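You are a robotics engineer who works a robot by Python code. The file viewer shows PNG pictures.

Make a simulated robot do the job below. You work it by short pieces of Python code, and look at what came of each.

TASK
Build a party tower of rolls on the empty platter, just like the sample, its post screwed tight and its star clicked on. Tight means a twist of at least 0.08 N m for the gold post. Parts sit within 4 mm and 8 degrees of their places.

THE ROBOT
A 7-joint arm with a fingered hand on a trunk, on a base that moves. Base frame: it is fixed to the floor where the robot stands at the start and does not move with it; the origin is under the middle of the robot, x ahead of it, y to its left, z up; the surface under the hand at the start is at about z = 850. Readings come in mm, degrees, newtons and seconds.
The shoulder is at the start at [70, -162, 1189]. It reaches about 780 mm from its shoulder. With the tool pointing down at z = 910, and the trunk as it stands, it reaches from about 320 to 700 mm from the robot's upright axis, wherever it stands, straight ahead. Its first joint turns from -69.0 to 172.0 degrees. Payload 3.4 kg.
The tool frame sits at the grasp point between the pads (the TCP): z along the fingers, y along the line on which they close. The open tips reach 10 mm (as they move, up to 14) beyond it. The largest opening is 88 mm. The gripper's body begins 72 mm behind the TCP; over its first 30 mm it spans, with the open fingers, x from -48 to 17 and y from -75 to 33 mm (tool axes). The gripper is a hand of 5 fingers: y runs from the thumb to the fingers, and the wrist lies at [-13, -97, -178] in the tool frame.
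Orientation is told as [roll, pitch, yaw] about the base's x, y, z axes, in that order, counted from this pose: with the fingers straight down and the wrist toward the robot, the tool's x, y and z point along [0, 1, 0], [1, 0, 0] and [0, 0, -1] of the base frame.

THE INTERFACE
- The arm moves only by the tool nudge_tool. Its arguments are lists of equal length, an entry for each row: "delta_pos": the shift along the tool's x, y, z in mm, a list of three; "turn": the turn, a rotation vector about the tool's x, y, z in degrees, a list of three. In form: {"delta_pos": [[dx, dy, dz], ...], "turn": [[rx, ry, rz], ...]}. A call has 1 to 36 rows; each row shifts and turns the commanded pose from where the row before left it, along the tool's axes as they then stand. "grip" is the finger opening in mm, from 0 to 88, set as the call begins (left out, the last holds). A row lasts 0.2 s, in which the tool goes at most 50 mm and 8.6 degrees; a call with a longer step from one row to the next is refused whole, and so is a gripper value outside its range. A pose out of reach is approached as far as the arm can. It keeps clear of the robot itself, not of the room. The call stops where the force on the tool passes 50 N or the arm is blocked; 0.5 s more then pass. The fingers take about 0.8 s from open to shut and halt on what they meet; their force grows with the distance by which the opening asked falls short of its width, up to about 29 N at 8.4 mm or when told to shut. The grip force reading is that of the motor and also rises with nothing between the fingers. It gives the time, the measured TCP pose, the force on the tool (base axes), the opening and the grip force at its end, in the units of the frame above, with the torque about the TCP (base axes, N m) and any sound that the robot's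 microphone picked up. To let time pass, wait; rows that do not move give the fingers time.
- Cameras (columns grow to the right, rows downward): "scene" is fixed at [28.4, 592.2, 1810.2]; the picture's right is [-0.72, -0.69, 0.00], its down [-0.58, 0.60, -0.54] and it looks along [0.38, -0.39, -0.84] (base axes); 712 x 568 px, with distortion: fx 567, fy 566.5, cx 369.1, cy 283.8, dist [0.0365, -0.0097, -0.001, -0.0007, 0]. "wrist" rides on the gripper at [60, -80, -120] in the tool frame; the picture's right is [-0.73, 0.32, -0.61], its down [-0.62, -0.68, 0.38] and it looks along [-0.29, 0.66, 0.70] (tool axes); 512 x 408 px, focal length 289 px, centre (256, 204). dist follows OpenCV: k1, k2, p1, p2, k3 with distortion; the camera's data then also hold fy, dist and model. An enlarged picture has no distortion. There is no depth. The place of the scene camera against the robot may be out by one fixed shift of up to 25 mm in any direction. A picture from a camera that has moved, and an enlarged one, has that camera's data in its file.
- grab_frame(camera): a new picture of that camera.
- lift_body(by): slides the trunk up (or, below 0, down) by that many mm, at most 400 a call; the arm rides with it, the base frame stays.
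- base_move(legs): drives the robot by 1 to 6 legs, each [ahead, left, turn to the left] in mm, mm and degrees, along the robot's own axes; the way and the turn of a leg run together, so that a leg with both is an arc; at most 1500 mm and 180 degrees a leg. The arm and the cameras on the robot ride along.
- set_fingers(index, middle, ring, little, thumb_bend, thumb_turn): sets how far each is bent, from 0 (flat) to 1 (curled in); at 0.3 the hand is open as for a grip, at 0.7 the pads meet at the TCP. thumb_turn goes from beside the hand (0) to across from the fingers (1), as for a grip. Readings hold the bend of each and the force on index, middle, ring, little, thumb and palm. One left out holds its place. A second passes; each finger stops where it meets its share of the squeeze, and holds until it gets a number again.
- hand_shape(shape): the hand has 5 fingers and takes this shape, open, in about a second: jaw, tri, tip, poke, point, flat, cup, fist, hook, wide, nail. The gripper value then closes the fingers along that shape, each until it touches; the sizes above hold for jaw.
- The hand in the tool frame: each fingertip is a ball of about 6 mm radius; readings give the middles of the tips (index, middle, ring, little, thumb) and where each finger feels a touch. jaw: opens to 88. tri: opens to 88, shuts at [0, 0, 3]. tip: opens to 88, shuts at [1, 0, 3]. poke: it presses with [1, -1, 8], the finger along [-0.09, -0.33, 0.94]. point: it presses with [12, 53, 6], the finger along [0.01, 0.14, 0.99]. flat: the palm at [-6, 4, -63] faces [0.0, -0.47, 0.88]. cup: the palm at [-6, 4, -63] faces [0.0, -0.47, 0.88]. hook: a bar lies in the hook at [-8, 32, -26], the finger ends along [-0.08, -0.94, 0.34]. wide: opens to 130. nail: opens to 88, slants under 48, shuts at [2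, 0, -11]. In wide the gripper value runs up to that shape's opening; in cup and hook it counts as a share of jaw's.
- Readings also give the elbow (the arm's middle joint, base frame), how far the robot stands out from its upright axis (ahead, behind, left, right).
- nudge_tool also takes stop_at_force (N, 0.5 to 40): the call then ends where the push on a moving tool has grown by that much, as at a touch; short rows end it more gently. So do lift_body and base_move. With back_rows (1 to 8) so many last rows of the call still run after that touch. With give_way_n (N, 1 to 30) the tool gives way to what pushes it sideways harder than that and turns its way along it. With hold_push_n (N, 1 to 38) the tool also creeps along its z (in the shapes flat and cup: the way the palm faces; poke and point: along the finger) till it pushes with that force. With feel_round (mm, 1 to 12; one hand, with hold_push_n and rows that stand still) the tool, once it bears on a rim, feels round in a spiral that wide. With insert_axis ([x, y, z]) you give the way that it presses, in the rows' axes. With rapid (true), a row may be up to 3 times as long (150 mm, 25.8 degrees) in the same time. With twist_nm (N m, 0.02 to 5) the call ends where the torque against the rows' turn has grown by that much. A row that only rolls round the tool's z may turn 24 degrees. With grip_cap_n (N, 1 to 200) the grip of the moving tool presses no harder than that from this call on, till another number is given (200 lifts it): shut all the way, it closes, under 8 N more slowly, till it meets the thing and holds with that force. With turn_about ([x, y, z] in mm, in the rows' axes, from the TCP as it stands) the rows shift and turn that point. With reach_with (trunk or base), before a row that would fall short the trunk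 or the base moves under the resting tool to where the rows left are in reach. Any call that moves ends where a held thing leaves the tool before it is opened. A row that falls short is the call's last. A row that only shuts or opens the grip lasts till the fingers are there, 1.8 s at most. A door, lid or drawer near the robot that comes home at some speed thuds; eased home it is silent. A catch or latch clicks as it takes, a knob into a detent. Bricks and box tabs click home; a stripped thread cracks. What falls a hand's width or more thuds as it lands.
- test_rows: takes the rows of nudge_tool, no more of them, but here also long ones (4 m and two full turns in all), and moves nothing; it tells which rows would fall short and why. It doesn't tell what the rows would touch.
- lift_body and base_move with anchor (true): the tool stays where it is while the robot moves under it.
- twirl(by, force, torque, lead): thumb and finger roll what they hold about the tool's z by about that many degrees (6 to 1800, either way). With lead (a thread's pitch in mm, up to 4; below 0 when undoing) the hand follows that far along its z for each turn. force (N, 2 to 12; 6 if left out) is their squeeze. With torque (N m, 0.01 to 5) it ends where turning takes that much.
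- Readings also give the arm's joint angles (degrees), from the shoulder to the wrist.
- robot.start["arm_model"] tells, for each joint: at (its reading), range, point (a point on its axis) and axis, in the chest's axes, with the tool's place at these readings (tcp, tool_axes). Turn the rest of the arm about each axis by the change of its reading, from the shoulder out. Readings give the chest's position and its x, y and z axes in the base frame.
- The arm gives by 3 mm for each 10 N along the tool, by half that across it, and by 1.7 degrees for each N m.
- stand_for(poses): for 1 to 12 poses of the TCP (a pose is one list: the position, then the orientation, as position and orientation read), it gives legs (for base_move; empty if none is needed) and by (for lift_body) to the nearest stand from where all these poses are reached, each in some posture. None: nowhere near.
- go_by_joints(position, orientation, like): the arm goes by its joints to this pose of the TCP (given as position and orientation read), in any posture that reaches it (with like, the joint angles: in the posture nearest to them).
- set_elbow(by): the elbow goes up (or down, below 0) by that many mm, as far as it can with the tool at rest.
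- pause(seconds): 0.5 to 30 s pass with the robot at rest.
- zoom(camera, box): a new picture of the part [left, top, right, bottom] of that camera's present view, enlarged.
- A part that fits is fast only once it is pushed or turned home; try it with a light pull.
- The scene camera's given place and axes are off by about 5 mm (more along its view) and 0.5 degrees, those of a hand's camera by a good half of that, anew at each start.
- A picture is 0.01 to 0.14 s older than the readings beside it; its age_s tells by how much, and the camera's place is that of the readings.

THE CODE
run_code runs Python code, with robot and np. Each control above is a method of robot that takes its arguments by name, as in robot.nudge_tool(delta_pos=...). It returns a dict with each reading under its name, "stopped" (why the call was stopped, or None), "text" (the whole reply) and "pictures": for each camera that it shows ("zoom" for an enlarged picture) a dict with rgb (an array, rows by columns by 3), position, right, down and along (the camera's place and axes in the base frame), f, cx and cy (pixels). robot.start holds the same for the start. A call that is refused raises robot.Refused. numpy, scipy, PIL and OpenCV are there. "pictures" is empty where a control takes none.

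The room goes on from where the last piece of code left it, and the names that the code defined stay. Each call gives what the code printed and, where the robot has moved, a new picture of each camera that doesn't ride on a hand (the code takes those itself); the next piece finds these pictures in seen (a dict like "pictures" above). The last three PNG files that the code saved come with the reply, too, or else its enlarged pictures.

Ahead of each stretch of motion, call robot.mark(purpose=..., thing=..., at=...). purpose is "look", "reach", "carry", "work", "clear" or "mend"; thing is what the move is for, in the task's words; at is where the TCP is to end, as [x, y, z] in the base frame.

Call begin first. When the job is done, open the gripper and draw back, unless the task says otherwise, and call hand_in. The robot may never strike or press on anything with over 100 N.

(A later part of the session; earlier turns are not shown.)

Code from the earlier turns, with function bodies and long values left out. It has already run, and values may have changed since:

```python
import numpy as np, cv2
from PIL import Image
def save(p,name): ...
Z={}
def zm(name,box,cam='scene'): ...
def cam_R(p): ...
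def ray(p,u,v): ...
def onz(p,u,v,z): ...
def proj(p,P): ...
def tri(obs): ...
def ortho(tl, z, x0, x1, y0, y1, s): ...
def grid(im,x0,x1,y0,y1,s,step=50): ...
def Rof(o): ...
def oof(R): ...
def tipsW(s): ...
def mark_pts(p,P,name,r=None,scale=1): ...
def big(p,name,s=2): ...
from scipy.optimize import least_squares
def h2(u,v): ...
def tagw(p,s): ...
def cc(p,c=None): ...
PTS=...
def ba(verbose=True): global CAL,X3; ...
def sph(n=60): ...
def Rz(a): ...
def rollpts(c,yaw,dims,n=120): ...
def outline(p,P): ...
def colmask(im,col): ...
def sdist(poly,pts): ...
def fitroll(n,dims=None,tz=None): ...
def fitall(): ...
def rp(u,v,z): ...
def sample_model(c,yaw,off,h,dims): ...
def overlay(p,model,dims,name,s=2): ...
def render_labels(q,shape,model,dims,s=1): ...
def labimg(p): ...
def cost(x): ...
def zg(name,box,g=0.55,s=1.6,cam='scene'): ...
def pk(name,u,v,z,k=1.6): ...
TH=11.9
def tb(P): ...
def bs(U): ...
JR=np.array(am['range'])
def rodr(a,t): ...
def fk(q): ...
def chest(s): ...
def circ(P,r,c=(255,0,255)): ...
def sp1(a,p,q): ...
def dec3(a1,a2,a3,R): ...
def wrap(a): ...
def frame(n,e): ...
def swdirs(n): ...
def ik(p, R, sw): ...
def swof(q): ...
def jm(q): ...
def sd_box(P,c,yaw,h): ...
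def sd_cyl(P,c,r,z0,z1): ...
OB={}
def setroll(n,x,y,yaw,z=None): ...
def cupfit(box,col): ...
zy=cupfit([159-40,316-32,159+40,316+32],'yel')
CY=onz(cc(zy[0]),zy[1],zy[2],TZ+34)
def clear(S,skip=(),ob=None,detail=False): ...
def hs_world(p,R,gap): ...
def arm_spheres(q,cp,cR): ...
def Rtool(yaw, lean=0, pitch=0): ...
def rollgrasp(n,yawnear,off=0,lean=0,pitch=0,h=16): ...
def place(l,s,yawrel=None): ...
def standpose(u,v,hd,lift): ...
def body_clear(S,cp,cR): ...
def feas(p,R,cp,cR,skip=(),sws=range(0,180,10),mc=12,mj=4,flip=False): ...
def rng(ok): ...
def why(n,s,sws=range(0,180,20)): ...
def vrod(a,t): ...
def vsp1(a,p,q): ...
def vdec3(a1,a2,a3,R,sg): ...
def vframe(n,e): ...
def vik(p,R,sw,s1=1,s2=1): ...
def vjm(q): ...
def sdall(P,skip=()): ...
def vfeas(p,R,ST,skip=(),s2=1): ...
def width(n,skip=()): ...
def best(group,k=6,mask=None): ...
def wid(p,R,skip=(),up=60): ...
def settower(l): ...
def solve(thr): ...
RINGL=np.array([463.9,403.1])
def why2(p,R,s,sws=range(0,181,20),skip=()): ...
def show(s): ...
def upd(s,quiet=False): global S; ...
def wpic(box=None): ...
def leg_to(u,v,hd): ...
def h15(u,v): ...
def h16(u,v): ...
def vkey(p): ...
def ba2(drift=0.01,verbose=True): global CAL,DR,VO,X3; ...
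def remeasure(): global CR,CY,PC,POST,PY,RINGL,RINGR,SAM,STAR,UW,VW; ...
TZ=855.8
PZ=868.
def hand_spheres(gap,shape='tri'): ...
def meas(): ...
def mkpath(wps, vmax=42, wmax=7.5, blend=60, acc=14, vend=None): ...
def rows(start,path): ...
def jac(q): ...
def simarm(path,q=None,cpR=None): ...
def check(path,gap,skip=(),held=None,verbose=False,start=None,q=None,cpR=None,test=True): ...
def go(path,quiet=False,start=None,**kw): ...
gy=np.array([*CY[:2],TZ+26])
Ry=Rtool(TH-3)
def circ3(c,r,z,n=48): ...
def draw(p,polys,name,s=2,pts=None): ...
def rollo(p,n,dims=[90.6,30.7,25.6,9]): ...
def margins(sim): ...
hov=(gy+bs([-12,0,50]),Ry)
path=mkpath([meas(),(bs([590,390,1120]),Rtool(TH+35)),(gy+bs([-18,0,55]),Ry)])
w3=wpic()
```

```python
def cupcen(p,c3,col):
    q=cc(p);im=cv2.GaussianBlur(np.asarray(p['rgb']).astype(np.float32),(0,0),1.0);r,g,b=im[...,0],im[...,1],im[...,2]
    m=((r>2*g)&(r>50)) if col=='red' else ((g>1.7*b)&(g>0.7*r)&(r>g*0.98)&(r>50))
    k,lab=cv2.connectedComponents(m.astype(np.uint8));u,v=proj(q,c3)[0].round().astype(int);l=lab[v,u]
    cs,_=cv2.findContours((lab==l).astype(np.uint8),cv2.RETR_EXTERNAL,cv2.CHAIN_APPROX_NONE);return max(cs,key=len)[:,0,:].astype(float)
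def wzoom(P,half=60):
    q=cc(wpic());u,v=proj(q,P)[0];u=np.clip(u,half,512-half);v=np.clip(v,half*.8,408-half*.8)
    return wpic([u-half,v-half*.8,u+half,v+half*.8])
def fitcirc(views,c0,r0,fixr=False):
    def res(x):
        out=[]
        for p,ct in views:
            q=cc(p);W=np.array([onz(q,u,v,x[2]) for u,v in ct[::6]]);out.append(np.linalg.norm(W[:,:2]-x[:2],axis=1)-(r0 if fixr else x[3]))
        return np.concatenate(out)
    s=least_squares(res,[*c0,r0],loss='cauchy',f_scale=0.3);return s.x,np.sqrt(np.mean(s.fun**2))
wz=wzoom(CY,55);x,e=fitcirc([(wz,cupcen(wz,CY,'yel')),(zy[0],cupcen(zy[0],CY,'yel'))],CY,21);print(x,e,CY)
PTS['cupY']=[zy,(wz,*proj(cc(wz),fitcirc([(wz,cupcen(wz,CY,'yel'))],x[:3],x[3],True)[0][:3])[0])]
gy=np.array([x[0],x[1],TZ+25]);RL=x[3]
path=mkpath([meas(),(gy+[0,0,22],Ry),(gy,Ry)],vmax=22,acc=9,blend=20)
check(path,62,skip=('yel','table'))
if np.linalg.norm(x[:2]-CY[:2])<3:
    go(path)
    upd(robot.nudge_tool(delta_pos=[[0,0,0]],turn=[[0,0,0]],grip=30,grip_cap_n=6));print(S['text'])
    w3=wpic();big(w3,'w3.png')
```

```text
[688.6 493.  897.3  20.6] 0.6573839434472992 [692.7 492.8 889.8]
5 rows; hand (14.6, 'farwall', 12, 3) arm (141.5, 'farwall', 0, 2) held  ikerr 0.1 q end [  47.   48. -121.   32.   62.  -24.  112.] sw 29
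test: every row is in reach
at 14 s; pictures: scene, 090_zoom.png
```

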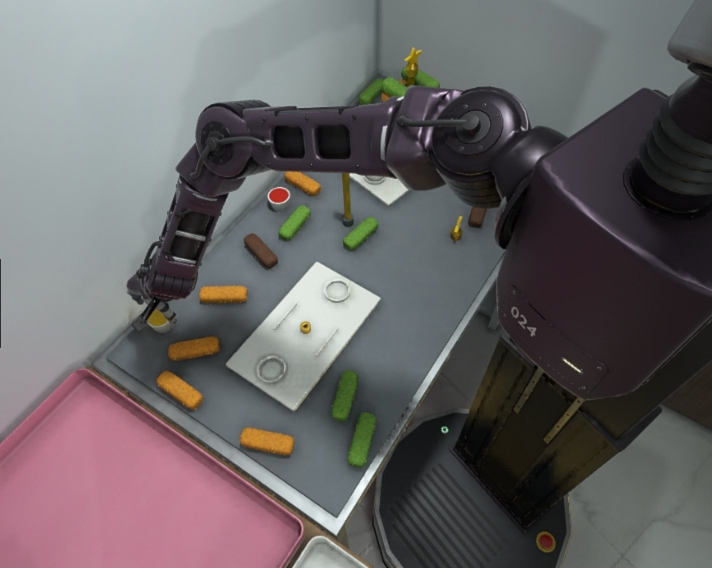

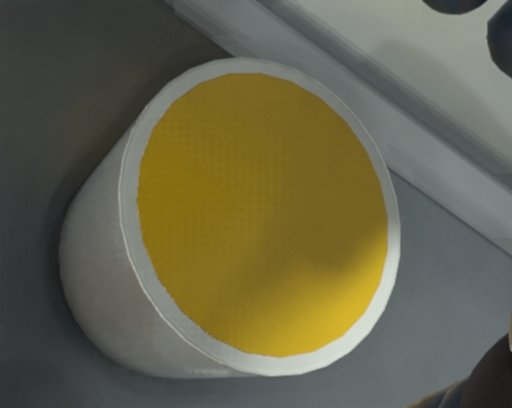

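```python
def cupcen(p,c3,col):
    q=cc(p);im=cv2.GaussianBlur(np.asarray(p['rgb']).astype(np.float32),(0,0),1.0);r,g,b=im[...,0],im[...,1],im[...,2]
    m=((r>1.8*g)&(r>30)) if col=='red' else ((g>1.5*b)&(g>0.6*r)&(r>g*0.95)&(r>30))
    k,lab=cv2.connectedComponents(m.astype(np.uint8));u,v=proj(q,c3)[0].round().astype(int);l=lab[v,u]
    cs,_=cv2.findContours((lab==l).astype(np.uint8),cv2.RETR_EXTERNAL,cv2.CHAIN_APPROX_NONE);return max(cs,key=len)[:,0,:].astype(float)
def circz(p,ct,z):
    q=cc(p);W=np.array([onz(q,u,v,z) for u,v in ct[::5]])[:,:2]
    s=least_squares(lambda x:np.linalg.norm(W-x[:2],axis=1)-x[2],[*W.mean(0),20],loss='cauchy',f_scale=0.3);return s.x,np.sqrt(np.mean(s.fun**2))
for z in (TZ+33,TZ+34,TZ+35,TZ+36): print(z,circz(wz,cupcen(wz,CY,'yel'),z),circz(zy[0],cupcen(zy[0],CY,'yel'),z))
x,_=circz(wz,cupcen(wz,CY,'yel'),TZ+34.5)
PTS['cupY']=[zy,(wz,*proj(cc(wz),[x[0],x[1],TZ+34.5])[0])]
draw(wz,[circ3(x,23.6,TZ+34.5),circ3(x,x[2],TZ+34.5),circ3(x,19.5,TZ)],'wz.png');
```

```text
888.8 (array([694.1, 490.6,  21.7]), np.float64(0.0771075573436656)) (array([693.6, 492.5,  21.4]), np.float64(0.07962928312532039))
889.8 (array([693.5, 490.9,  21.6]), np.float64(0.0766530736149542)) (array([692.9, 492.6,  21.4]), np.float64(0.07954437899791987))
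890.8 (array([692.8, 491.2,  21.4]), np.float64(0.07619859542870318)) (array([692.2, 492.7,  21.4]), np.float64(0.07945947509596017))
891.8 (array([692.2, 491.5,  21.3]), np.float64(0.0757441227789629)) (array([691.5, 492.8,  21.4]), np.float64(0.07937457142180837))
at 14 s; pictures: wz.png
```

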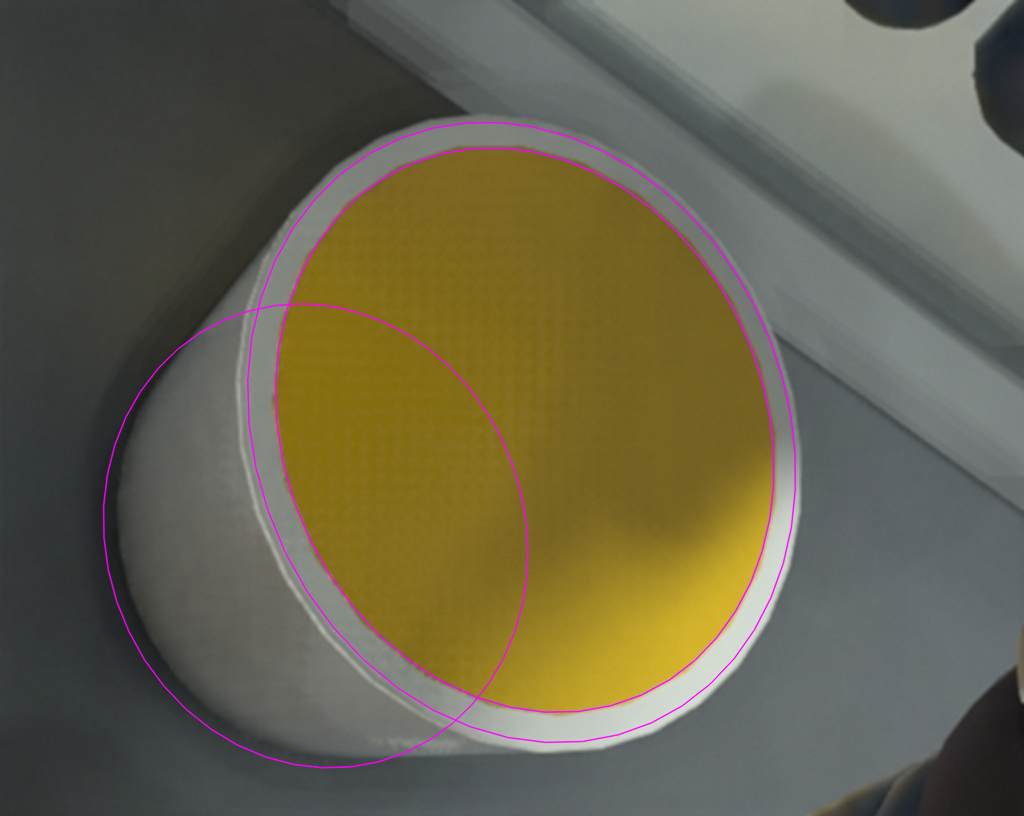

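```python
gy=np.array([692.6,491.5,TZ+25])
path=mkpath([meas(),(gy+[0,0,24],Ry),(gy,Ry)],vmax=22,acc=9,blend=16)
check(path,62,skip=('yel','table'))
go(path)
upd(robot.nudge_tool(delta_pos=[[0,0,0]],turn=[[0,0,0]],grip=30,grip_cap_n=6));print(S['text'])
w3=wpic();big(w3,'w3.png')
```

```text
5 rows; hand (11.0, 'farwall', 12, 3) arm (138.7, 'farwall', 0, 2) held  ikerr 0.1 q end [  46.   47. -120.   30.   64.  -23.  109.] sw 29
test: every row is in reach
t 16.5 stop None | pos [693.1, 490.3, 879.8] tb [779.3 336.8 879.8] ori [0.1, -0.1, 9.1] | F [0.1, -0.3, 0.3] gap 61.2 ff [0.0, 0.1, 0.1, 0.1, 0.0, 0.0] | q [46.3, 48.1, -119.0, 32.0, 61.3, -23.7, 110.5] sw 30 | base [74.1, 169.5, 83.4] chest z 1425.3
    joints allow a turn about the tool's z of [10.0, -40.0]
   err [ 0.5 -1.2 -1. ] [0.11, -0.08, 0.2]
t 17.9 stop None | pos [693.2, 490.3, 879.9] tb [779.4 336.8 879.9] ori [0.1, 0.0, 9.1] | F [0.5, -0.3, -1.3] gap 29.6 ff [0.0, 0.0, 0.0, 0.0, 0.0, 0.0] | q [46.3, 48.1, -119.0, 32.0, 61.3, -23.7, 110.5] sw 30 | base [74.1, 169.5, 83.4] chest z 1425.3
    mean force [0.04, -0.01, -0.1]
    joints allow a turn about the tool's z of [10.0, -40.0]
clock: 17.9
position: [693.2, 490.3, 879.9]
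orientation: [0.1, 0.0, 9.1]
contact_force: [0.5, -0.3, -1.3]
mean force: [0.04, -0.01, -0.1]
torque: [0.01, 0.0, 0.02]
finger_gap: 29.6
gripper_force: 0.0
shape: tri
bend: [0.58, 0.58, 0.95, 0.96, 0.57, 1.0]
finger forces: [0.0, 0.0, 0.0, 0.0, 0.0, 0.0]
fingertips: [[7.5, 19.6, 3.0], [-8.0, 20.1, 3.2], [-21.3, -5.8, -46.9], [-29.9, -6.8, -52.3], [0.4, -21.1, 2.8]]
joint angles: [46.3, 48.1, -119.0, 32.0, 61.3, -23.7, 110.5]
elbow: [474.4, 345.6, 1260.0]
joints allow a turn about the tool's z of: [10.0, -40.0]
trunk travel left (down, up): [-912.0, 28.0]
robot x, y, heading: [74.1, 169.5, 83.4]
stands out: [442.0, 261.0, 261.0, 630.0]
chest position: [79.0, 167.7, 1425.3]
chest axes: [[0.1148, 0.9934, -0.0004], [-0.9934, 0.1148, 0.0024], [0.0024, 0.0002, 1.0]]
at 18 s; pictures: scene, w3.png
```

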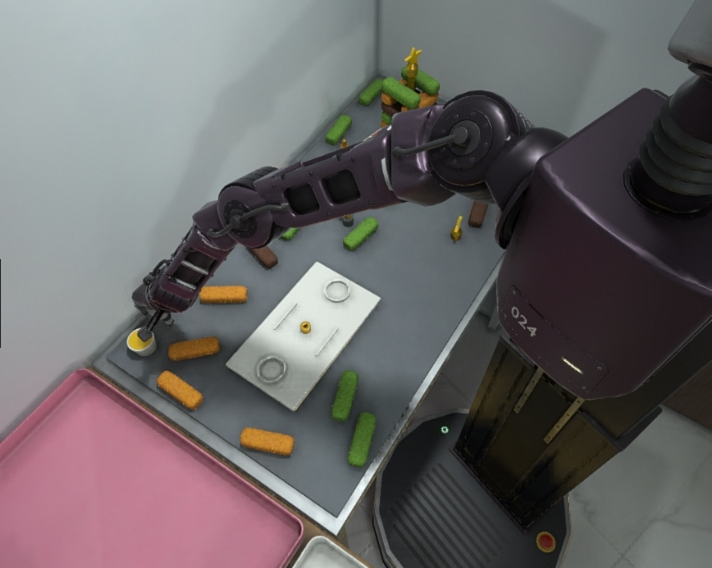

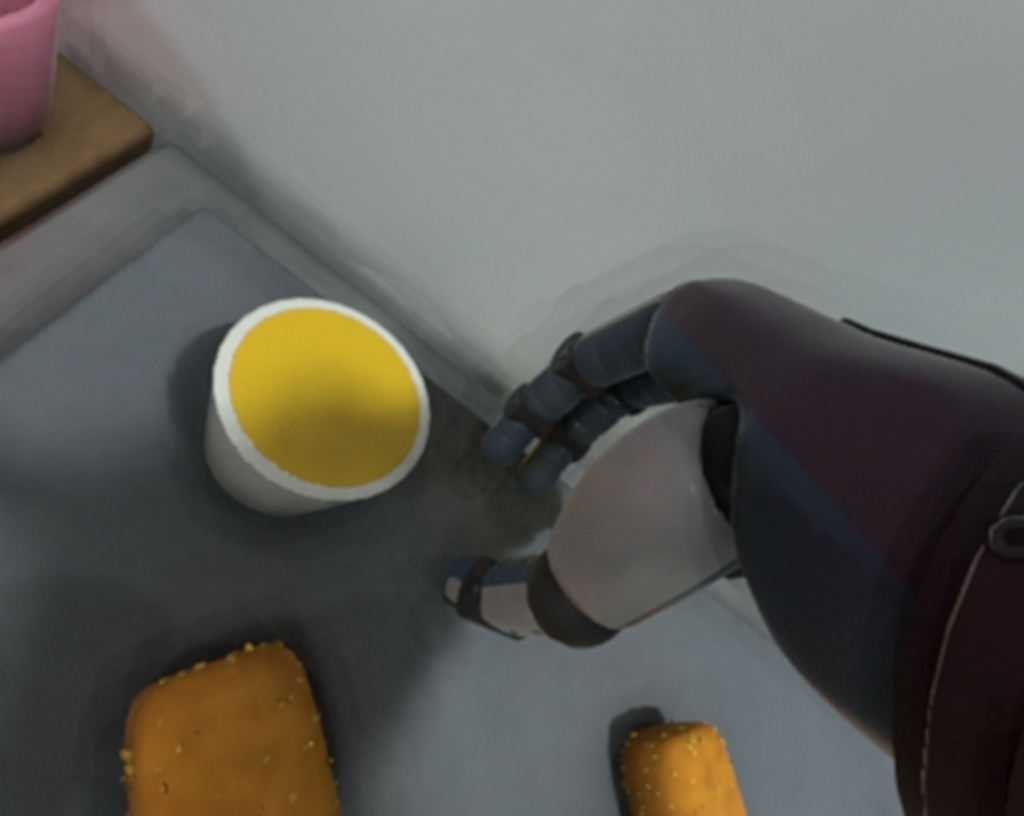

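```python
wz2=wpic([190,150,350,340]);mark_pts(cc(wz2),tipsW(S)[[0,1,4]],'wz2.png',6,2)
sz=zm('sz',[110,280,210,360]);mark_pts(cc(sz),tipsW(S)[[0,1,4]],'sz.png',6,1.6)
c0=onz(cc(w3),160,198,891);wz=wzoom(c0,75);x,e=circz(wz,cupcen(wz,c0,'yel'),891);print(x,e,tb([x[0],x[1],0]),(np.array([x[0],x[1],891])-meas()[0])@meas()[1])
```

```text
sz (571, 712, 3) 4057.0 1842.6 26.8
[676.3 543.5  21.6] 0.06668058373696299 [773.8 392.3   0. ] [ 55.2  -8.3 -11. ]
at 18 s; pictures: wz2.png, sz.png
```

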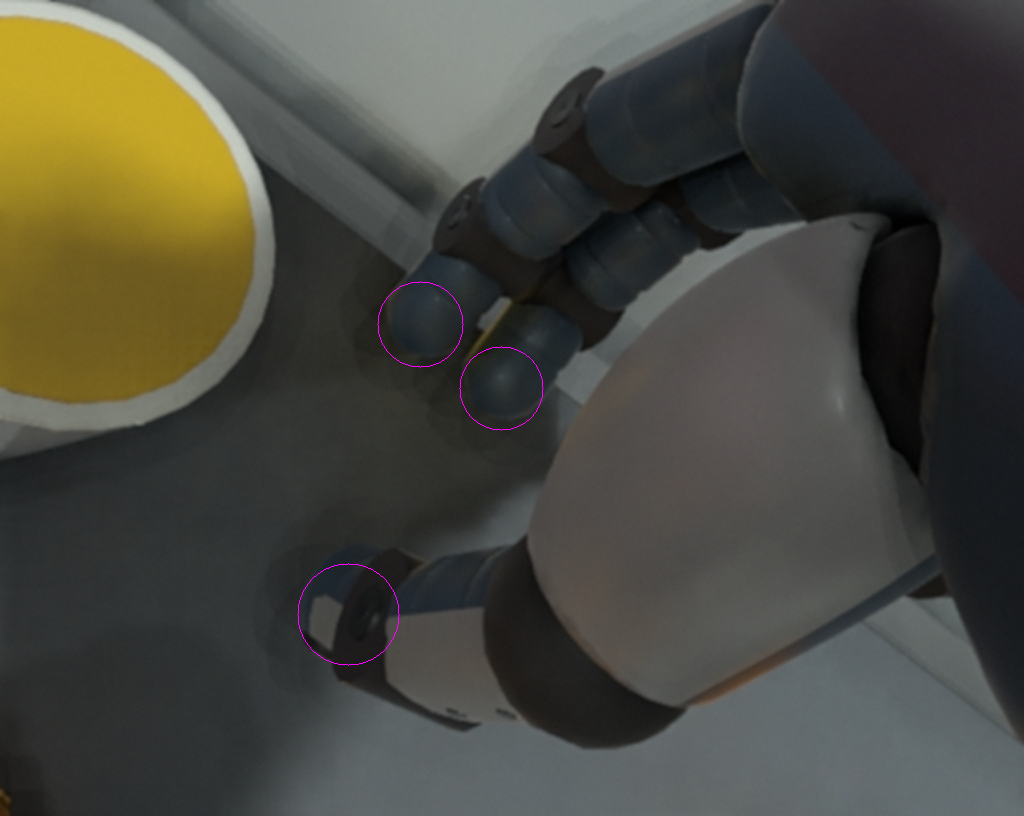

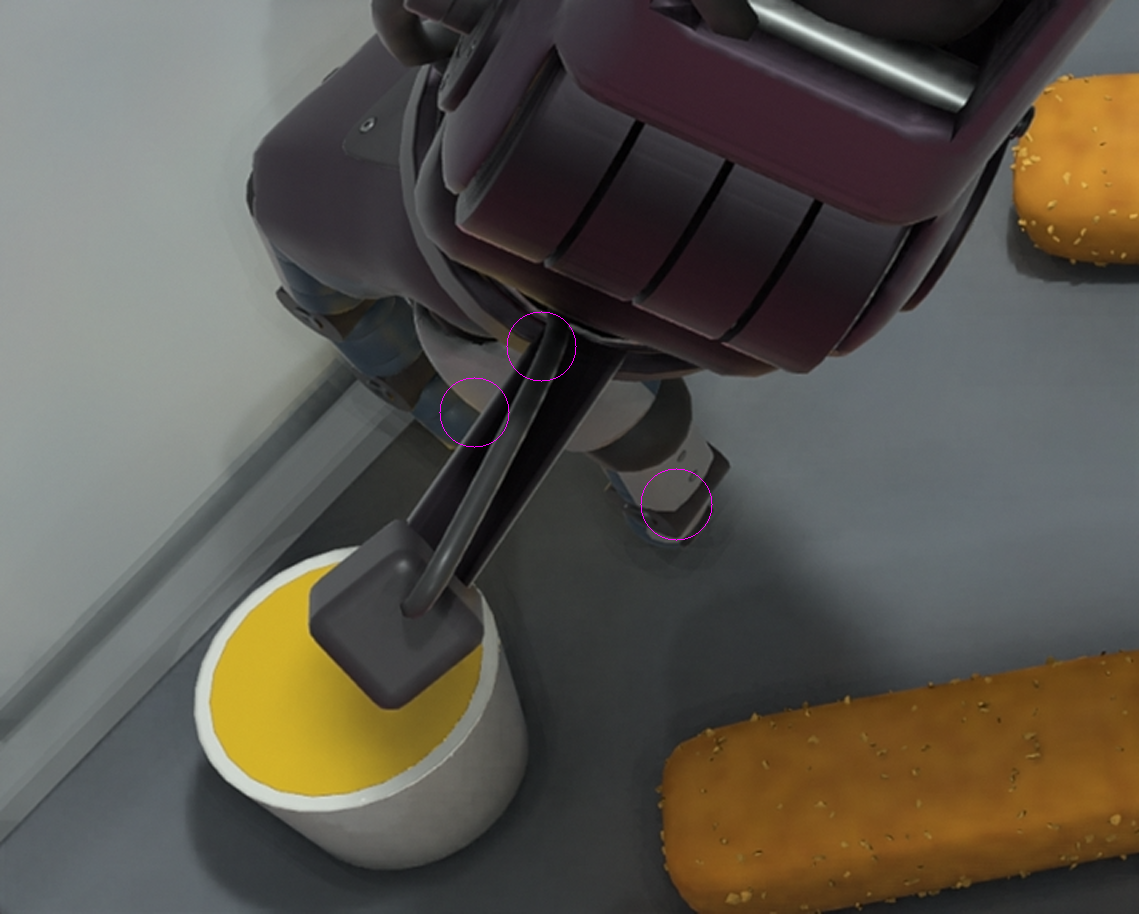

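```python
CY=np.array([x[0],x[1],891.]);OB['yel']=('cyl',CY[:2],24.2,850,891)
Ry=Rtool(TH-8)
gy=np.array([CY[0],CY[1],TZ+25])+Ry@[1.0,0,0]
robot.mark(purpose='mend',thing='yellow dip',at=gy.round(1).tolist())
p0,R_0=meas()
path=mkpath([meas(),(p0+bs([-5,8,30]),Ry),(gy+[0,0,30],Ry),(gy,Ry)],vmax=20,acc=9,blend=18)
check(path,60,skip=('table',),verbose=True)
go(path,grip=60,grip_cap_n=2.5)
def cup_in_tool(col,z=891,guess=None):
    p,R=meas();c0=np.array([p[0],p[1],z]) if guess is None else guess;wz=wzoom(c0,80);ct=cupcen(wz,c0+R@[10,0,0],col);x,e=circz(wz,ct,z);return wz,x,e,(np.array([x[0],x[1],z])-p)@R
wz,x,e,t_=cup_in_tool('yel');print(x,e,t_,S['fingertips']);big(wz,'wz.png')
```

```text
0 [778.4 338.4 885.9] [  48.   49. -119.   34.   60.  -25.  112.] sw 31 e 0.1 (12.3, 'farwall', 12) (141.3, 'farwall', 0) 
1 [776.2 342.6 898.9] [  51.   52. -120.   41.   57.  -30.  116.] sw 34 e 0.0 (14.3, 'farwall', 12) (141.1, 'farwall', 0) 
2 [774.6 352.9 908.4] [  54.   52. -120.   43.   58.  -33.  116.] sw 36 e 0.0 (15.8, 'farwall', 12) (141.9, 'farwall', 0) 
3 [774.2 369.1 910.4] [  54.   50. -119.   39.   61.  -34.  113.] sw 38 e 0.0 (16.2, 'farwall', 12) (143.5, 'farwall', 0) 
4 [774.1 384.9 908.8] [  53.   46. -117.   33.   66.  -34.  107.] sw 39 e 0.1 (13.0, 'yel', 25) (145.8, 'farwall', 0) 
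5 [774.  392.7 899.1] [  48.   39. -113.   18.   75.  -32.   94.] sw 41 e 0.1 (6.7, 'yel', 14) (151.2, 'farwall', 0) 
6 [774.  393.3 886.3] [  47.   39. -113.   18.   73.  -30.   97.] sw 40 e 7.4 (5.3, 'yel', 25) (156.7, 'farwall', 0) 
7 [774.  393.3 880.8] [  46.   38. -113.   18.   72.  -30.   99.] sw 41 e 10.6 (4.6, 'yel', 26) (159.0, 'farwall', 0) 
8 rows; hand (4.6, 'yel', 26, 7) arm (141.1, 'farwall', 0, 1) held  ikerr 10.6 q end [  46.   38. -113.   18.   72.  -30.   99.] sw 41
test: would fall short: row 7, 8 (row 7: the arm is stretched; short by 8.0 mm and 0.0 degrees; the last pose is in reach with the trunk moved by -100.0 mm; with reach_with the robot looks for a place from which the rows are in reach)
t 19.8 stop None | pos [674.4, 543.2, 893.7] tb [771.9 392.5 893.7] ori [-0.1, 0.3, 3.8] | F [0.2, -1.1, -0.3] gap 56.7 ff [0.0, 0.1, 0.0, 0.1, 0.0, 0.0] | q [45.5, 35.3, -106.4, 9.3, 77.9, -31.3, 85.4] sw -134 | base [74.1, 169.5, 83.4] chest z 1425.4
    out of reach, approached as far as the arm can row 7 (row 7: the arm is stretched; short by 7.0 mm and 0.0 degrees)
    joints allow a turn about the tool's z of [0.0, 0.0]
   err [-1.8 -1.3 12.9] [-0.12, 0.29, -0.1]
[675.8 542.   21.4] 0.29055356609920535 [-1.3  1.3  2.7] [[7.1, 35.9, 2.8], [-6.9, 35.7, 3.1], [-21.3, -6.5, -46.6], [-31.0, -7.0, -51.9], [-0.5, -36.2, 2.2]]
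at 20 s; pictures: scene, wz.png
```

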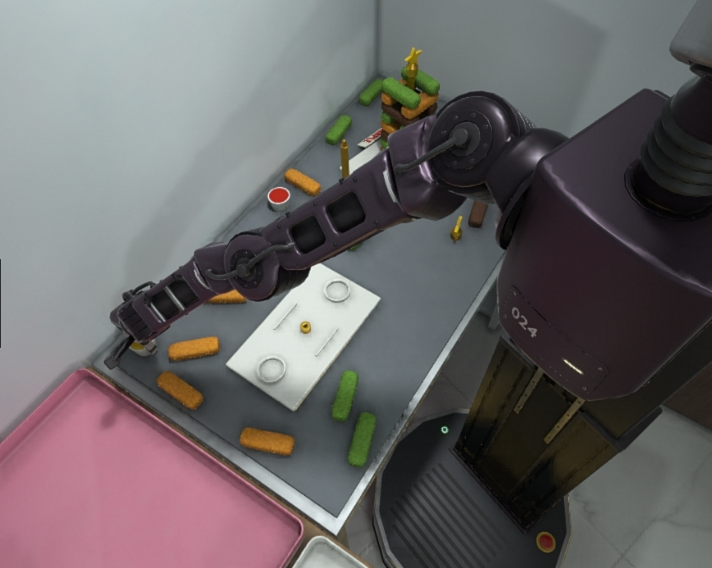

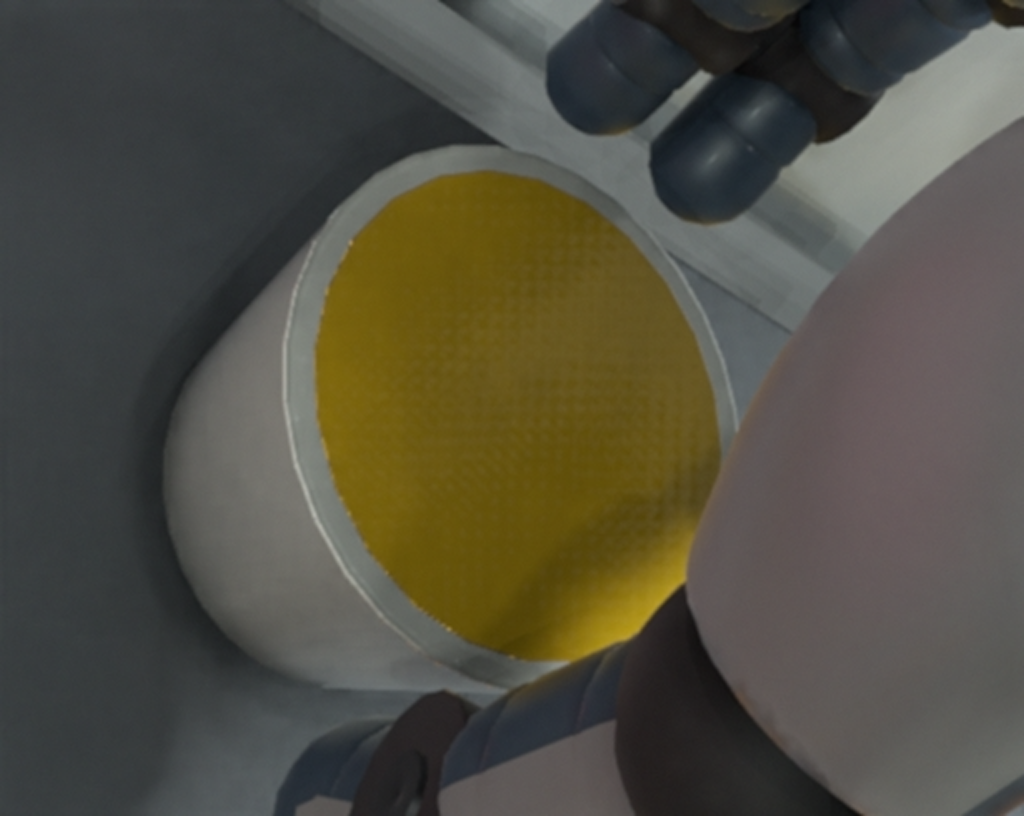

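```python
upd(robot.lift_body(by=-13));print(S['fingertips'])
wz,x,e,t_=cup_in_tool('yel');print(x,e,t_)
if abs(t_[0]+1)<2.5 and abs(t_[1])<3 and abs(S['position'][2]-881)<3:
    upd(robot.nudge_tool(delta_pos=[[0,0,0]],turn=[[0,0,0]],grip=41,grip_cap_n=3));print(S['text'])
    wz,x,e,t_=cup_in_tool('yel');print(x,e,t_);big(wz,'wz.png')
```

```text
t 20.7 stop None | pos [675.7, 542.0, 881.4] tb [772.9 391.  881.4] ori [-0.1, 0.2, 3.8] | F [-1.1, -0.5, -0.2] gap 56.7 ff [0.1, 0.0, 0.0, 0.1, 0.0, 0.1] | q [45.6, 34.9, -108.4, 8.6, 80.3, -31.1, 84.9] sw -136 | base [74.1, 169.5, 83.4] chest z 1412.9
[[7.1, 35.9, 2.8], [-6.9, 35.7, 3.1], [-21.3, -6.5, -46.6], [-31.0, -7.0, -51.9], [-0.5, -36.2, 2.2]]
[676.8 542.8  21.5] 3.439711637064672 [ 0.7  1.1 -9.6]
t 22.0 stop None | pos [675.7, 541.8, 881.2] tb [772.9 390.8 881.2] ori [-0.2, 0.2, 3.8] | F [-1.1, 0.0, -0.4] gap 40.8 ff [1.4, 0.5, 0.0, 0.0, 2.2, 0.0] | q [45.5, 34.9, -108.4, 8.6, 80.3, -31.1, 84.9] sw -136 | base [74.1, 169.5, 83.4] chest z 1412.9
    mean force [-0.19, -0.04, 0.13]
    touch [[6.0, 21.9, 1.7], [-6.6, 20.9, 2.4], None, None, [-0.3, -21.7, 2.5]]
    joints allow a turn about the tool's z of [0.0, 0.0]
clock: 22.0
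position: [675.7, 541.8, 881.2]
orientation: [-0.2, 0.2, 3.8]
contact_force: [-1.1, 0.0, -0.4]
mean force: [-0.19, -0.04, 0.13]
torque: [0.0, 0.01, -0.02]
finger_gap: 40.8
gripper_force: 2.1
shape: tri
bend: [0.51, 0.51, 0.98, 0.99, 0.52, 1.0]
finger forces: [1.4, 0.5, 0.0, 0.0, 2.2, 0.0]
fingertips: [[6.9, 25.7, 3.4], [-7.9, 27.0, 3.3], [-21.2, -6.1, -50.8], [-29.7, -6.7, -54.8], [0.3, -25.7, 2.2]]
touch: [[6.0, 21.9, 1.7], [-6.6, 20.9, 2.4], -, -, [-0.3, -21.7, 2.5]]
joint angles: [45.5, 34.9, -108.4, 8.6, 80.3, -31.1, 84.9]
elbow: [419.1, 386.8, 1218.6]
joints allow a turn about the tool's z of: [0.0, 0.0]
trunk travel left (down, up): [-899.0, 41.0]
robot x, y, heading: [74.1, 169.5, 83.4]
stands out: [501.0, 261.0, 261.0, 610.0]
chest position: [78.4, 167.9, 1412.9]
chest axes: [[0.1148, 0.9934, -0.0006], [-0.9934, 0.1148, 0.0022], [0.0023, 0.0004, 1.0]]
[677.8 543.2  21.4] 3.5325183411459244 [ 1.2  2.1 -9.8]
at 22 s; pictures: scene, wz.png
```

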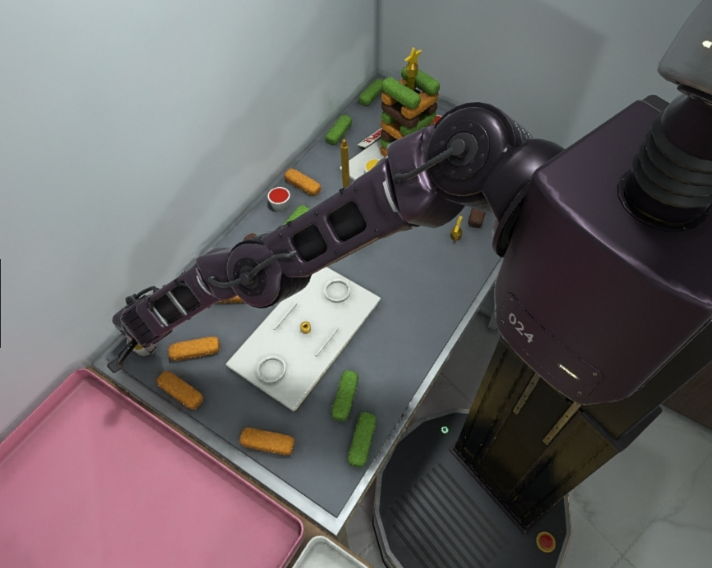

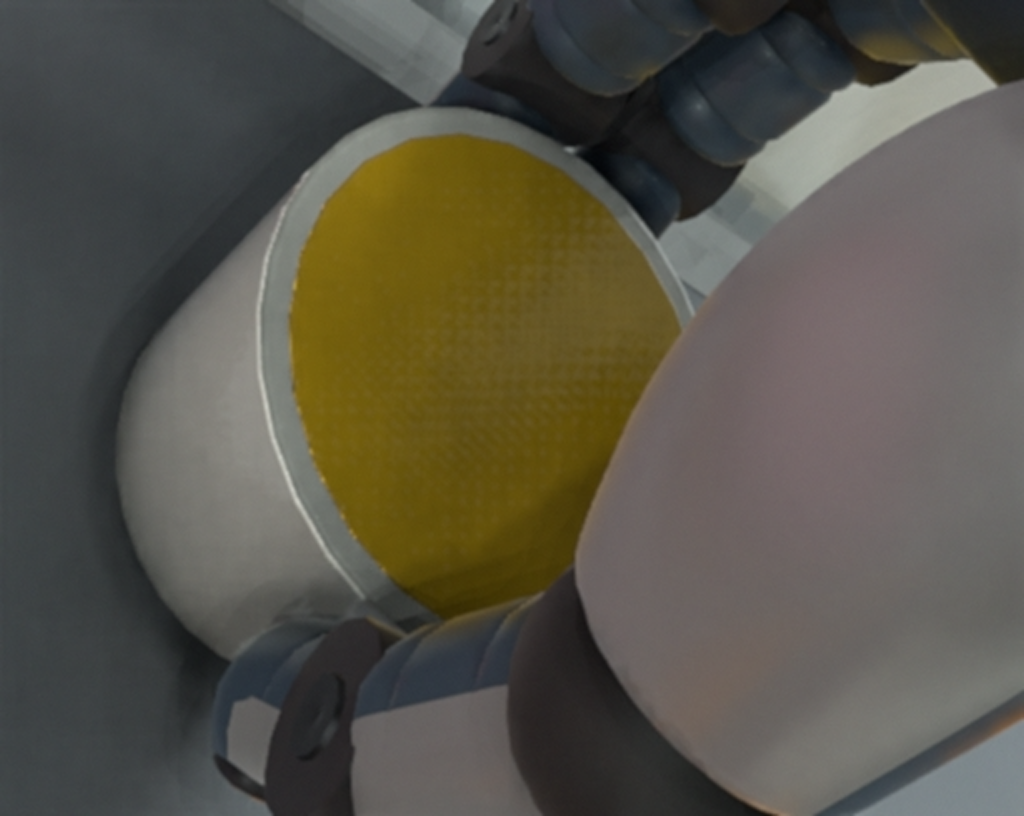

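```python
def check(path,gap,skip=(),held=None,verbose=False,start=None,q=None,cpR=None,test=True,mh=2,ma=10):
    cp,cR=chest(S) if cpR is None else cpR;sim=simarm(path,q,cpR);hw=[];aw=[];hl=[]
    for i,((p,R),(qq,e)) in enumerate(zip(path,sim)):
        h=clear(hs_world(p,R,gap),skip);a=clear(arm_spheres(qq,cp,cR),[k for k in skip if k=='post']);hw.append((*h,i));aw.append((*a,i))
        if held is not None:
            H=held.copy();H[:,:3]=p+H[:,:3]@R.T;hl.append((*clear(H,tuple(skip)),i))
        if verbose: print(i,tb(p),qq.round(),'sw',round(swof(qq)),'e',round(e,1),h,a,hl[-1] if hl else '')
    M=margins(sim);err=max(e for _,e in sim)
    print(len(path),'rows; hand',min(hw),'arm',min(aw),'held',(sorted(hl)[:2] if hl else ''),'ikerr',round(err,1),'margins',M.min(0).round(),'q end',sim[-1][0].round(),'sw',round(swof(sim[-1][0])))
    ok=min(hw)[0]>=mh and min(aw)[0]>=ma and len(path)<=36 and (not hl or min(hl)[0]>-0.5)
    if test and cpR is None:
        dp,tr=rows(meas() if start is None else start,path);t=robot.test_rows(delta_pos=dp[:36],turn=tr[:36])['text'].split('\n')[0]
        if t!='every row is in reach': print('test:',t);ok=False
    else: ok=ok and err<1
    if not ok: print('   NOT OK')
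    return ok
def cupheld(t):
    a=np.linspace(0,2*np.pi,10,endpoint=False);return np.c_[t[0]+17*np.cos(a),t[1]+17*np.sin(a),np.full(10,23.5),np.full(10,1.5)]
tc=np.array([1.2,2.1,0]);Rp=Rtool(TH+25);pp=np.array([*RINGL,PZ+25.4])-Rp@tc
p0,R_0=meas()
path=mkpath([meas(),(p0+bs([-6,-6,48]),R_0),(pp+[0,0,36],Rp),(pp+[0,0,20],Rp)],vmax=28,wmax=6,acc=7,blend=30)
ok=check(path,42,skip=('yel','table'),held=cupheld(tc),verbose=True)
```

```text
0 [772.2 390.2 886.5] [  45.   33. -106.    3.   83.  -31.   78.] sw -134 e 0.5 (21.6, 'o3', 25) (157.0, 'farwall', 0) (31.5, 'o3', 7, 0)
1 [770.8 388.7 898.3] [  46.   33. -105.    3.   84.  -33.   76.] sw -132 e 8.2 (25.3, 'o3', 25) (152.2, 'farwall', 0) (29.6, 'o3', 7, 1)
2 [766.4 385.9 914.2] [  48.   34. -105.    3.   85.  -36.   73.] sw -131 e 15.0 (30.2, 'farwall', 12) (146.1, 'farwall', 0) (28.9, 'o3', 7, 2)
3 [752.9 380.2 926.7] [  49.   34. -104.    3.   86.  -38.   69.] sw -129 e 15.0 (39.0, 'o3', 25) (143.6, 'farwall', 0) (26.5, 'o3', 7, 3)
4 [729.8 372.  929.2] [  49.   33. -103.    3.   88.  -39.   65.] sw -128 e 15.0 (40.0, 'o3', 25) (147.6, 'farwall', 0) (23.5, 'o3', 7, 4)
5 [704.6 363.4 929.3] [  48.   33. -102.    3.   89.  -40.   60.] sw -128 e 15.0 (40.0, 'o3', 9) (153.4, 'farwall', 0) (23.5, 'o3', 2, 5)
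6 [679.3 354.7 929.3] [  47.   32. -101.    3.   90.  -41.   55.] sw -127 e 15.0 (38.2, 'o3', 14) (159.3, 'farwall', 0) (23.4, 'o3', 2, 6)
7 [654.1 346.  929.3] [  46.   31. -100.    3.   92.  -42.   50.] sw -126 e 15.0 (38.0, 'o3', 14) (165.1, 'farwall', 0) (23.5, 'o3', 3, 7)
8 [628.9 337.3 929.3] [ 45.  31. -98.   3.  94. -43.  45.] sw -124 e 15.0 (38.2, 'o3', 14) (164.4, 'o4', 0) (25.7, 'o3', 3, 8)
9 [603.7 328.6 929.3] [ 45.  30. -97.   3.  96. -44.  39.] sw -123 e 15.0 (44.0, 'o3', 14) (158.1, 'o4', 0) (36.3, 'plat', 2, 9)
10 [578.5 319.9 929.4] [ 43.  30. -95.   3.  98. -45.  32.] sw -121 e 15.0 (50.8, 'plat', 14) (151.8, 'o4', 0) (36.3, 'plat', 2, 10)
11 [555.1 311.9 929.4] [ 42.  30. -92.   3. 101. -46.  25.] sw -120 e 15.0 (50.9, 'plat', 14) (146.2, 'o4', 0) (36.4, 'plat', 2, 11)
12 [540.8 307.  926.6] [ 41.  30. -89.   3. 104. -46.  18.] sw -118 e 15.0 (48.1, 'plat', 14) (141.7, 'o4', 0) (33.6, 'plat', 2, 12)
13 [538.1 306.1 918.1] [ 39.  30. -86.   3. 107. -43.  13.] sw -117 e 15.0 (39.6, 'plat', 14) (136.2, 'o3', 0) (25.1, 'plat', 0, 13)
14 [538.1 306.1 913.4] [ 37.  31. -83.   3. 110. -41.   8.] sw -116 e 15.0 (34.9, 'plat', 14) (129.3, 'o3', 0) (20.4, 'plat', 0, 14)
15 rows; hand (21.6, 'o3', 25, 0) arm (129.3, 'o3', 0, 14) held [(20.4, 'plat', 0, 14), (23.4, 'o3', 2, 6)] ikerr 15.0 margins [ 1. 35.] q end [ 37.  31. -83.   3. 110. -41.   8.] sw -116
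at 22 s; pictures: scene
```

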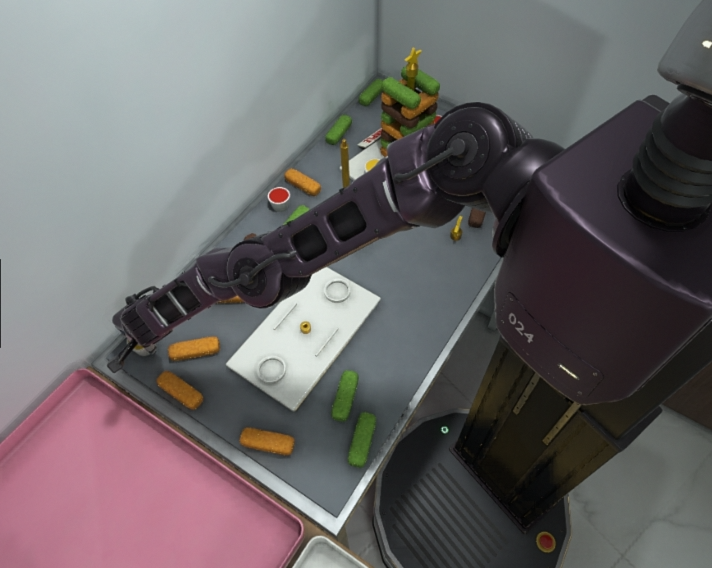

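```python
robot.mark(purpose='carry',thing='yellow dip',at=pp.round(1).tolist())
upd(robot.lift_body(by=13))
p0,R_0=meas()
path=mkpath([meas(),(p0+bs([-12,-10,35]),R_0),(pp+[0,0,36],Rp),(pp+[0,0,20],Rp)],vmax=28,wmax=6,acc=7,blend=30)
dp,tr=rows(meas(),path);t=robot.test_rows(delta_pos=dp,turn=tr)['text'].split('\n')[0];print(t)
if t=='every row is in reach' and S['finger forces'][4]>0.8:
    go(path)
    w3=wpic();p,R=meas()
    wz,x,e,t_=cup_in_tool('yel',p[2]+9.8);print(x,e,t_)
    draw(w3,[circ3(RINGL,26,PZ+8.5),circ3(RINGL,21.3,PZ+6),circ3(x,24.2,p[2]+9.8),circ3(x,18.3,p[2]-25.4)],'w3.png')
```

```text
t 23.0 stop None | pos [673.9, 541.7, 893.5] tb [771.1 391.1 893.5] ori [-0.2, 0.3, 3.8] | F [-0.7, -0.9, -0.5] gap 41.1 ff [0.8, 0.0, 0.0, 0.0, 0.9, 0.0] | q [45.6, 34.9, -110.2, 8.7, 81.9, -30.9, 85.1] sw -138 | base [74.1, 169.5, 83.4] chest z 1426.2
    touch [[6.6, 21.7, 3.3], None, None, None, [0.0, -20.9, 2.1]]
every row is in reach
t 26.9 stop None | pos [464.4, 412.5, 912.8] tb [539.5 307.9 912.8] ori [0.0, -0.3, 37.2] | F [0.1, -0.7, -0.9] gap 41.3 ff [0.9, 0.2, 0.0, 0.0, 1.1, 0.0] | q [45.3, 65.6, -119.2, 107.1, -3.5, -66.3, 145.7] sw 38 | base [74.1, 169.5, 83.4] chest z 1425.4
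    touch [[6.0, 21.8, 3.3], None, None, None, [0.5, -22.8, 2.6]]
    joints allow a turn about the tool's z of [50.0, -70.0]
   err [ 1.   2.1 -0.6] [0.18, -0.24, 0.3]
[466.3 413.3  19.6] 2.5685941863417665 [-0.5  2.1 -9.8]
at 27 s; pictures: scene, w3.png
```

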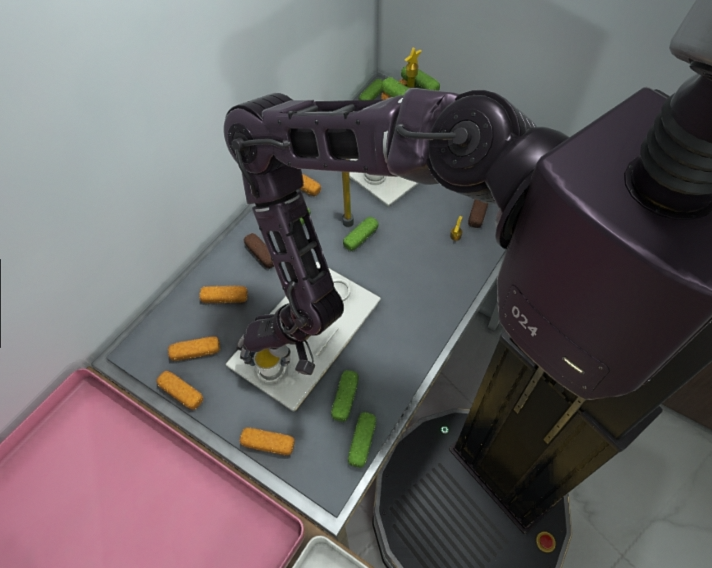

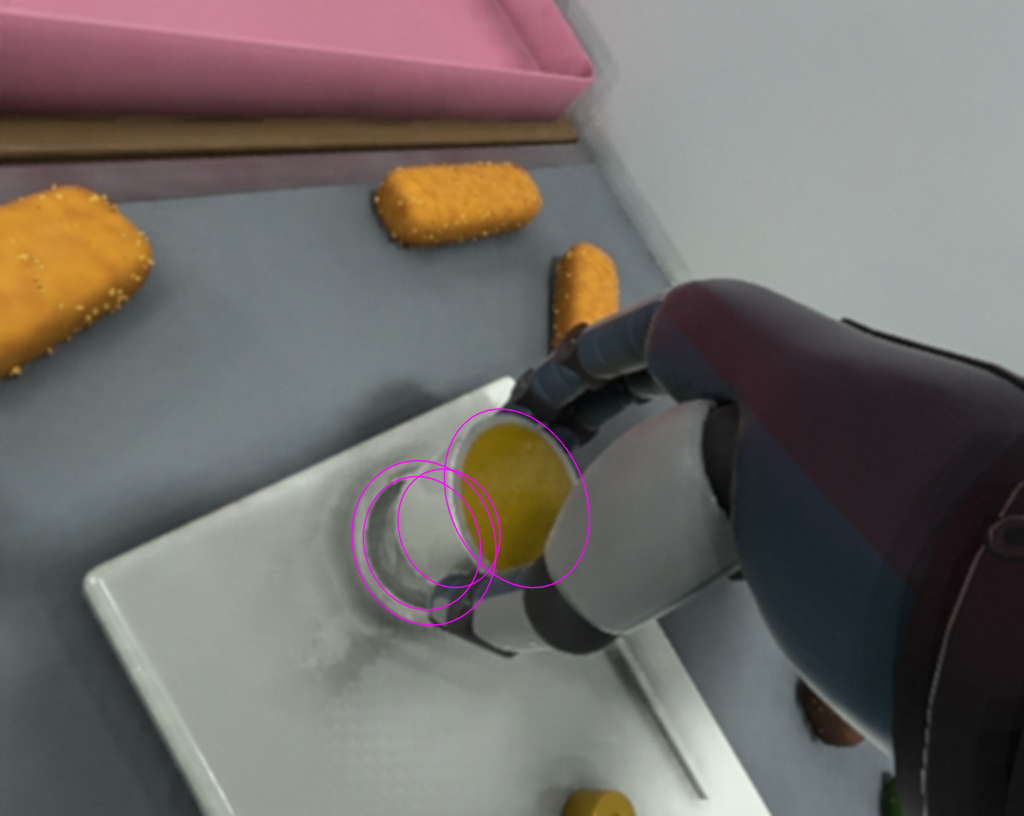

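```python
wz=wpic([160,190,320,320]);p,R=meas();c=p+R@tc
draw(wz,[circ3(RINGL,26,PZ+8.5),circ3(c,21.4,p[2]+9.8),circ3(c,18.3,p[2]-25.4)],'wz.png')
sz=robot.zoom(camera='scene',box=[230,325,310,390])['pictures']['zoom']
draw(sz,[circ3(RINGL,26,PZ+8.5),circ3(c,21.4,p[2]+9.8),circ3(c,18.3,p[2]-25.4)],'sz.png',1.5);print(c,RINGL)
```

```text
[465.3 414.7 912.8] [464.4 412.7]
at 27 s; pictures: wz.png, sz.png
```

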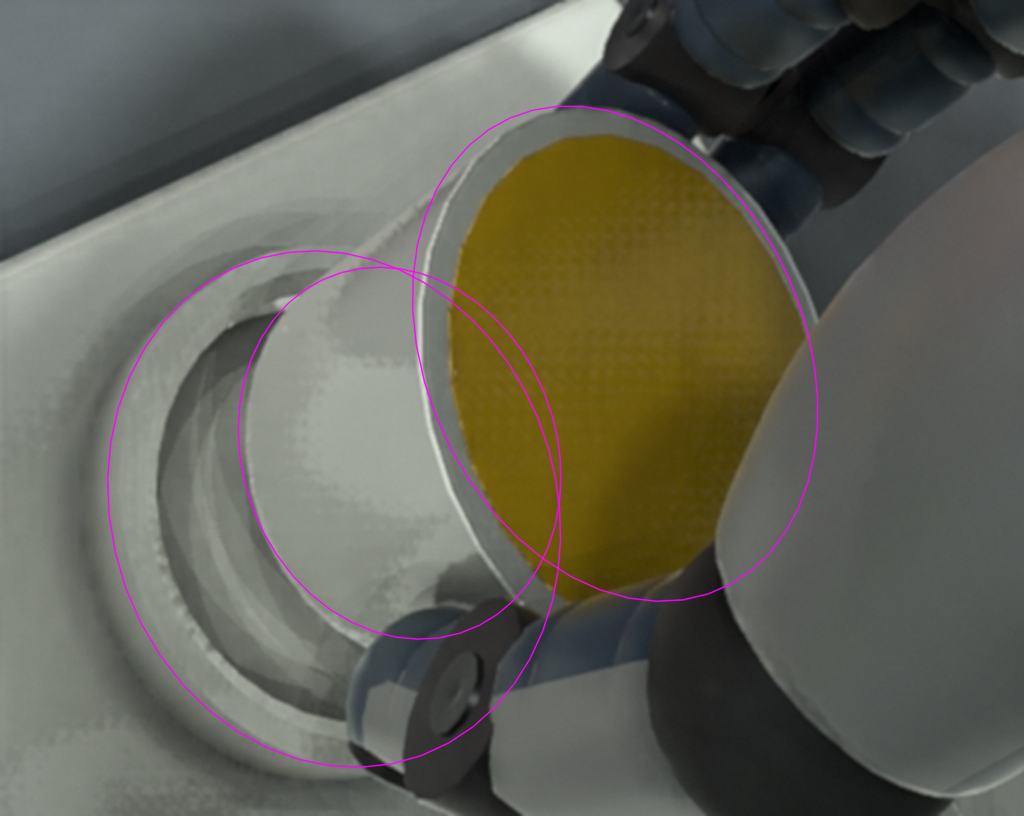

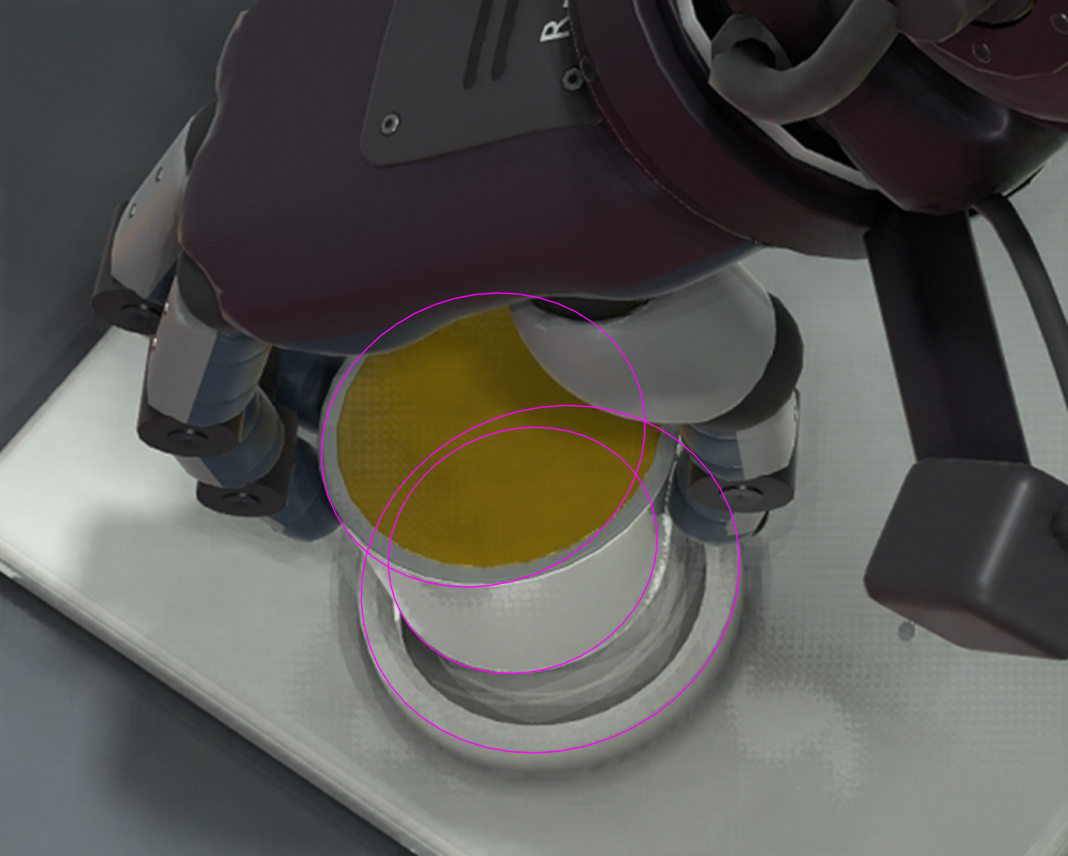

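```python
p,R=meas();tgt=np.array([p[0]-0.8,p[1]-1.7,PZ+25.3])
path=mkpath([meas(),(tgt+[0,0,10],R),(tgt,R)],vmax=7,acc=4,blend=4)
go(path,stop_at_force=3)
wz=wpic([160,190,320,320]);p,R=meas();c=RINGL
draw(wz,[circ3(RINGL,26,PZ+8.5),circ3(c,21.4,PZ+35),circ3(c,18.3,PZ)],'wz.png')
sz=robot.zoom(camera='scene',box=[230,325,310,390])['pictures']['zoom']
draw(sz,[circ3(RINGL,26,PZ+8.5),circ3(c,21.4,PZ+35),circ3(c,18.3,PZ)],'sz.png',1.5);
```

```text
t 28.4 stop None | pos [461.7, 410.1, 894.4] tb [536.3 306.1 894.4] ori [0.0, -0.3, 37.2] | F [0.5, 0.8, -0.1] gap 40.8 ff [1.0, 0.3, 0.0, 0.1, 0.9, 0.0] | q [42.6, 62.7, -118.6, 102.8, -4.5, -65.2, 147.9] sw 36 | base [74.2, 169.5, 83.4] chest z 1425.4
    touch [[7.5, 22.4, 2.7], None, None, None, [-0.2, -21.0, 2.9]]
    joints allow a turn about the tool's z of [60.0, -80.0]
   err [-1.9 -0.7  1.1] [-0.0, -0.0, 0.0]
at 28 s; pictures: scene, wz.png, sz.png
```

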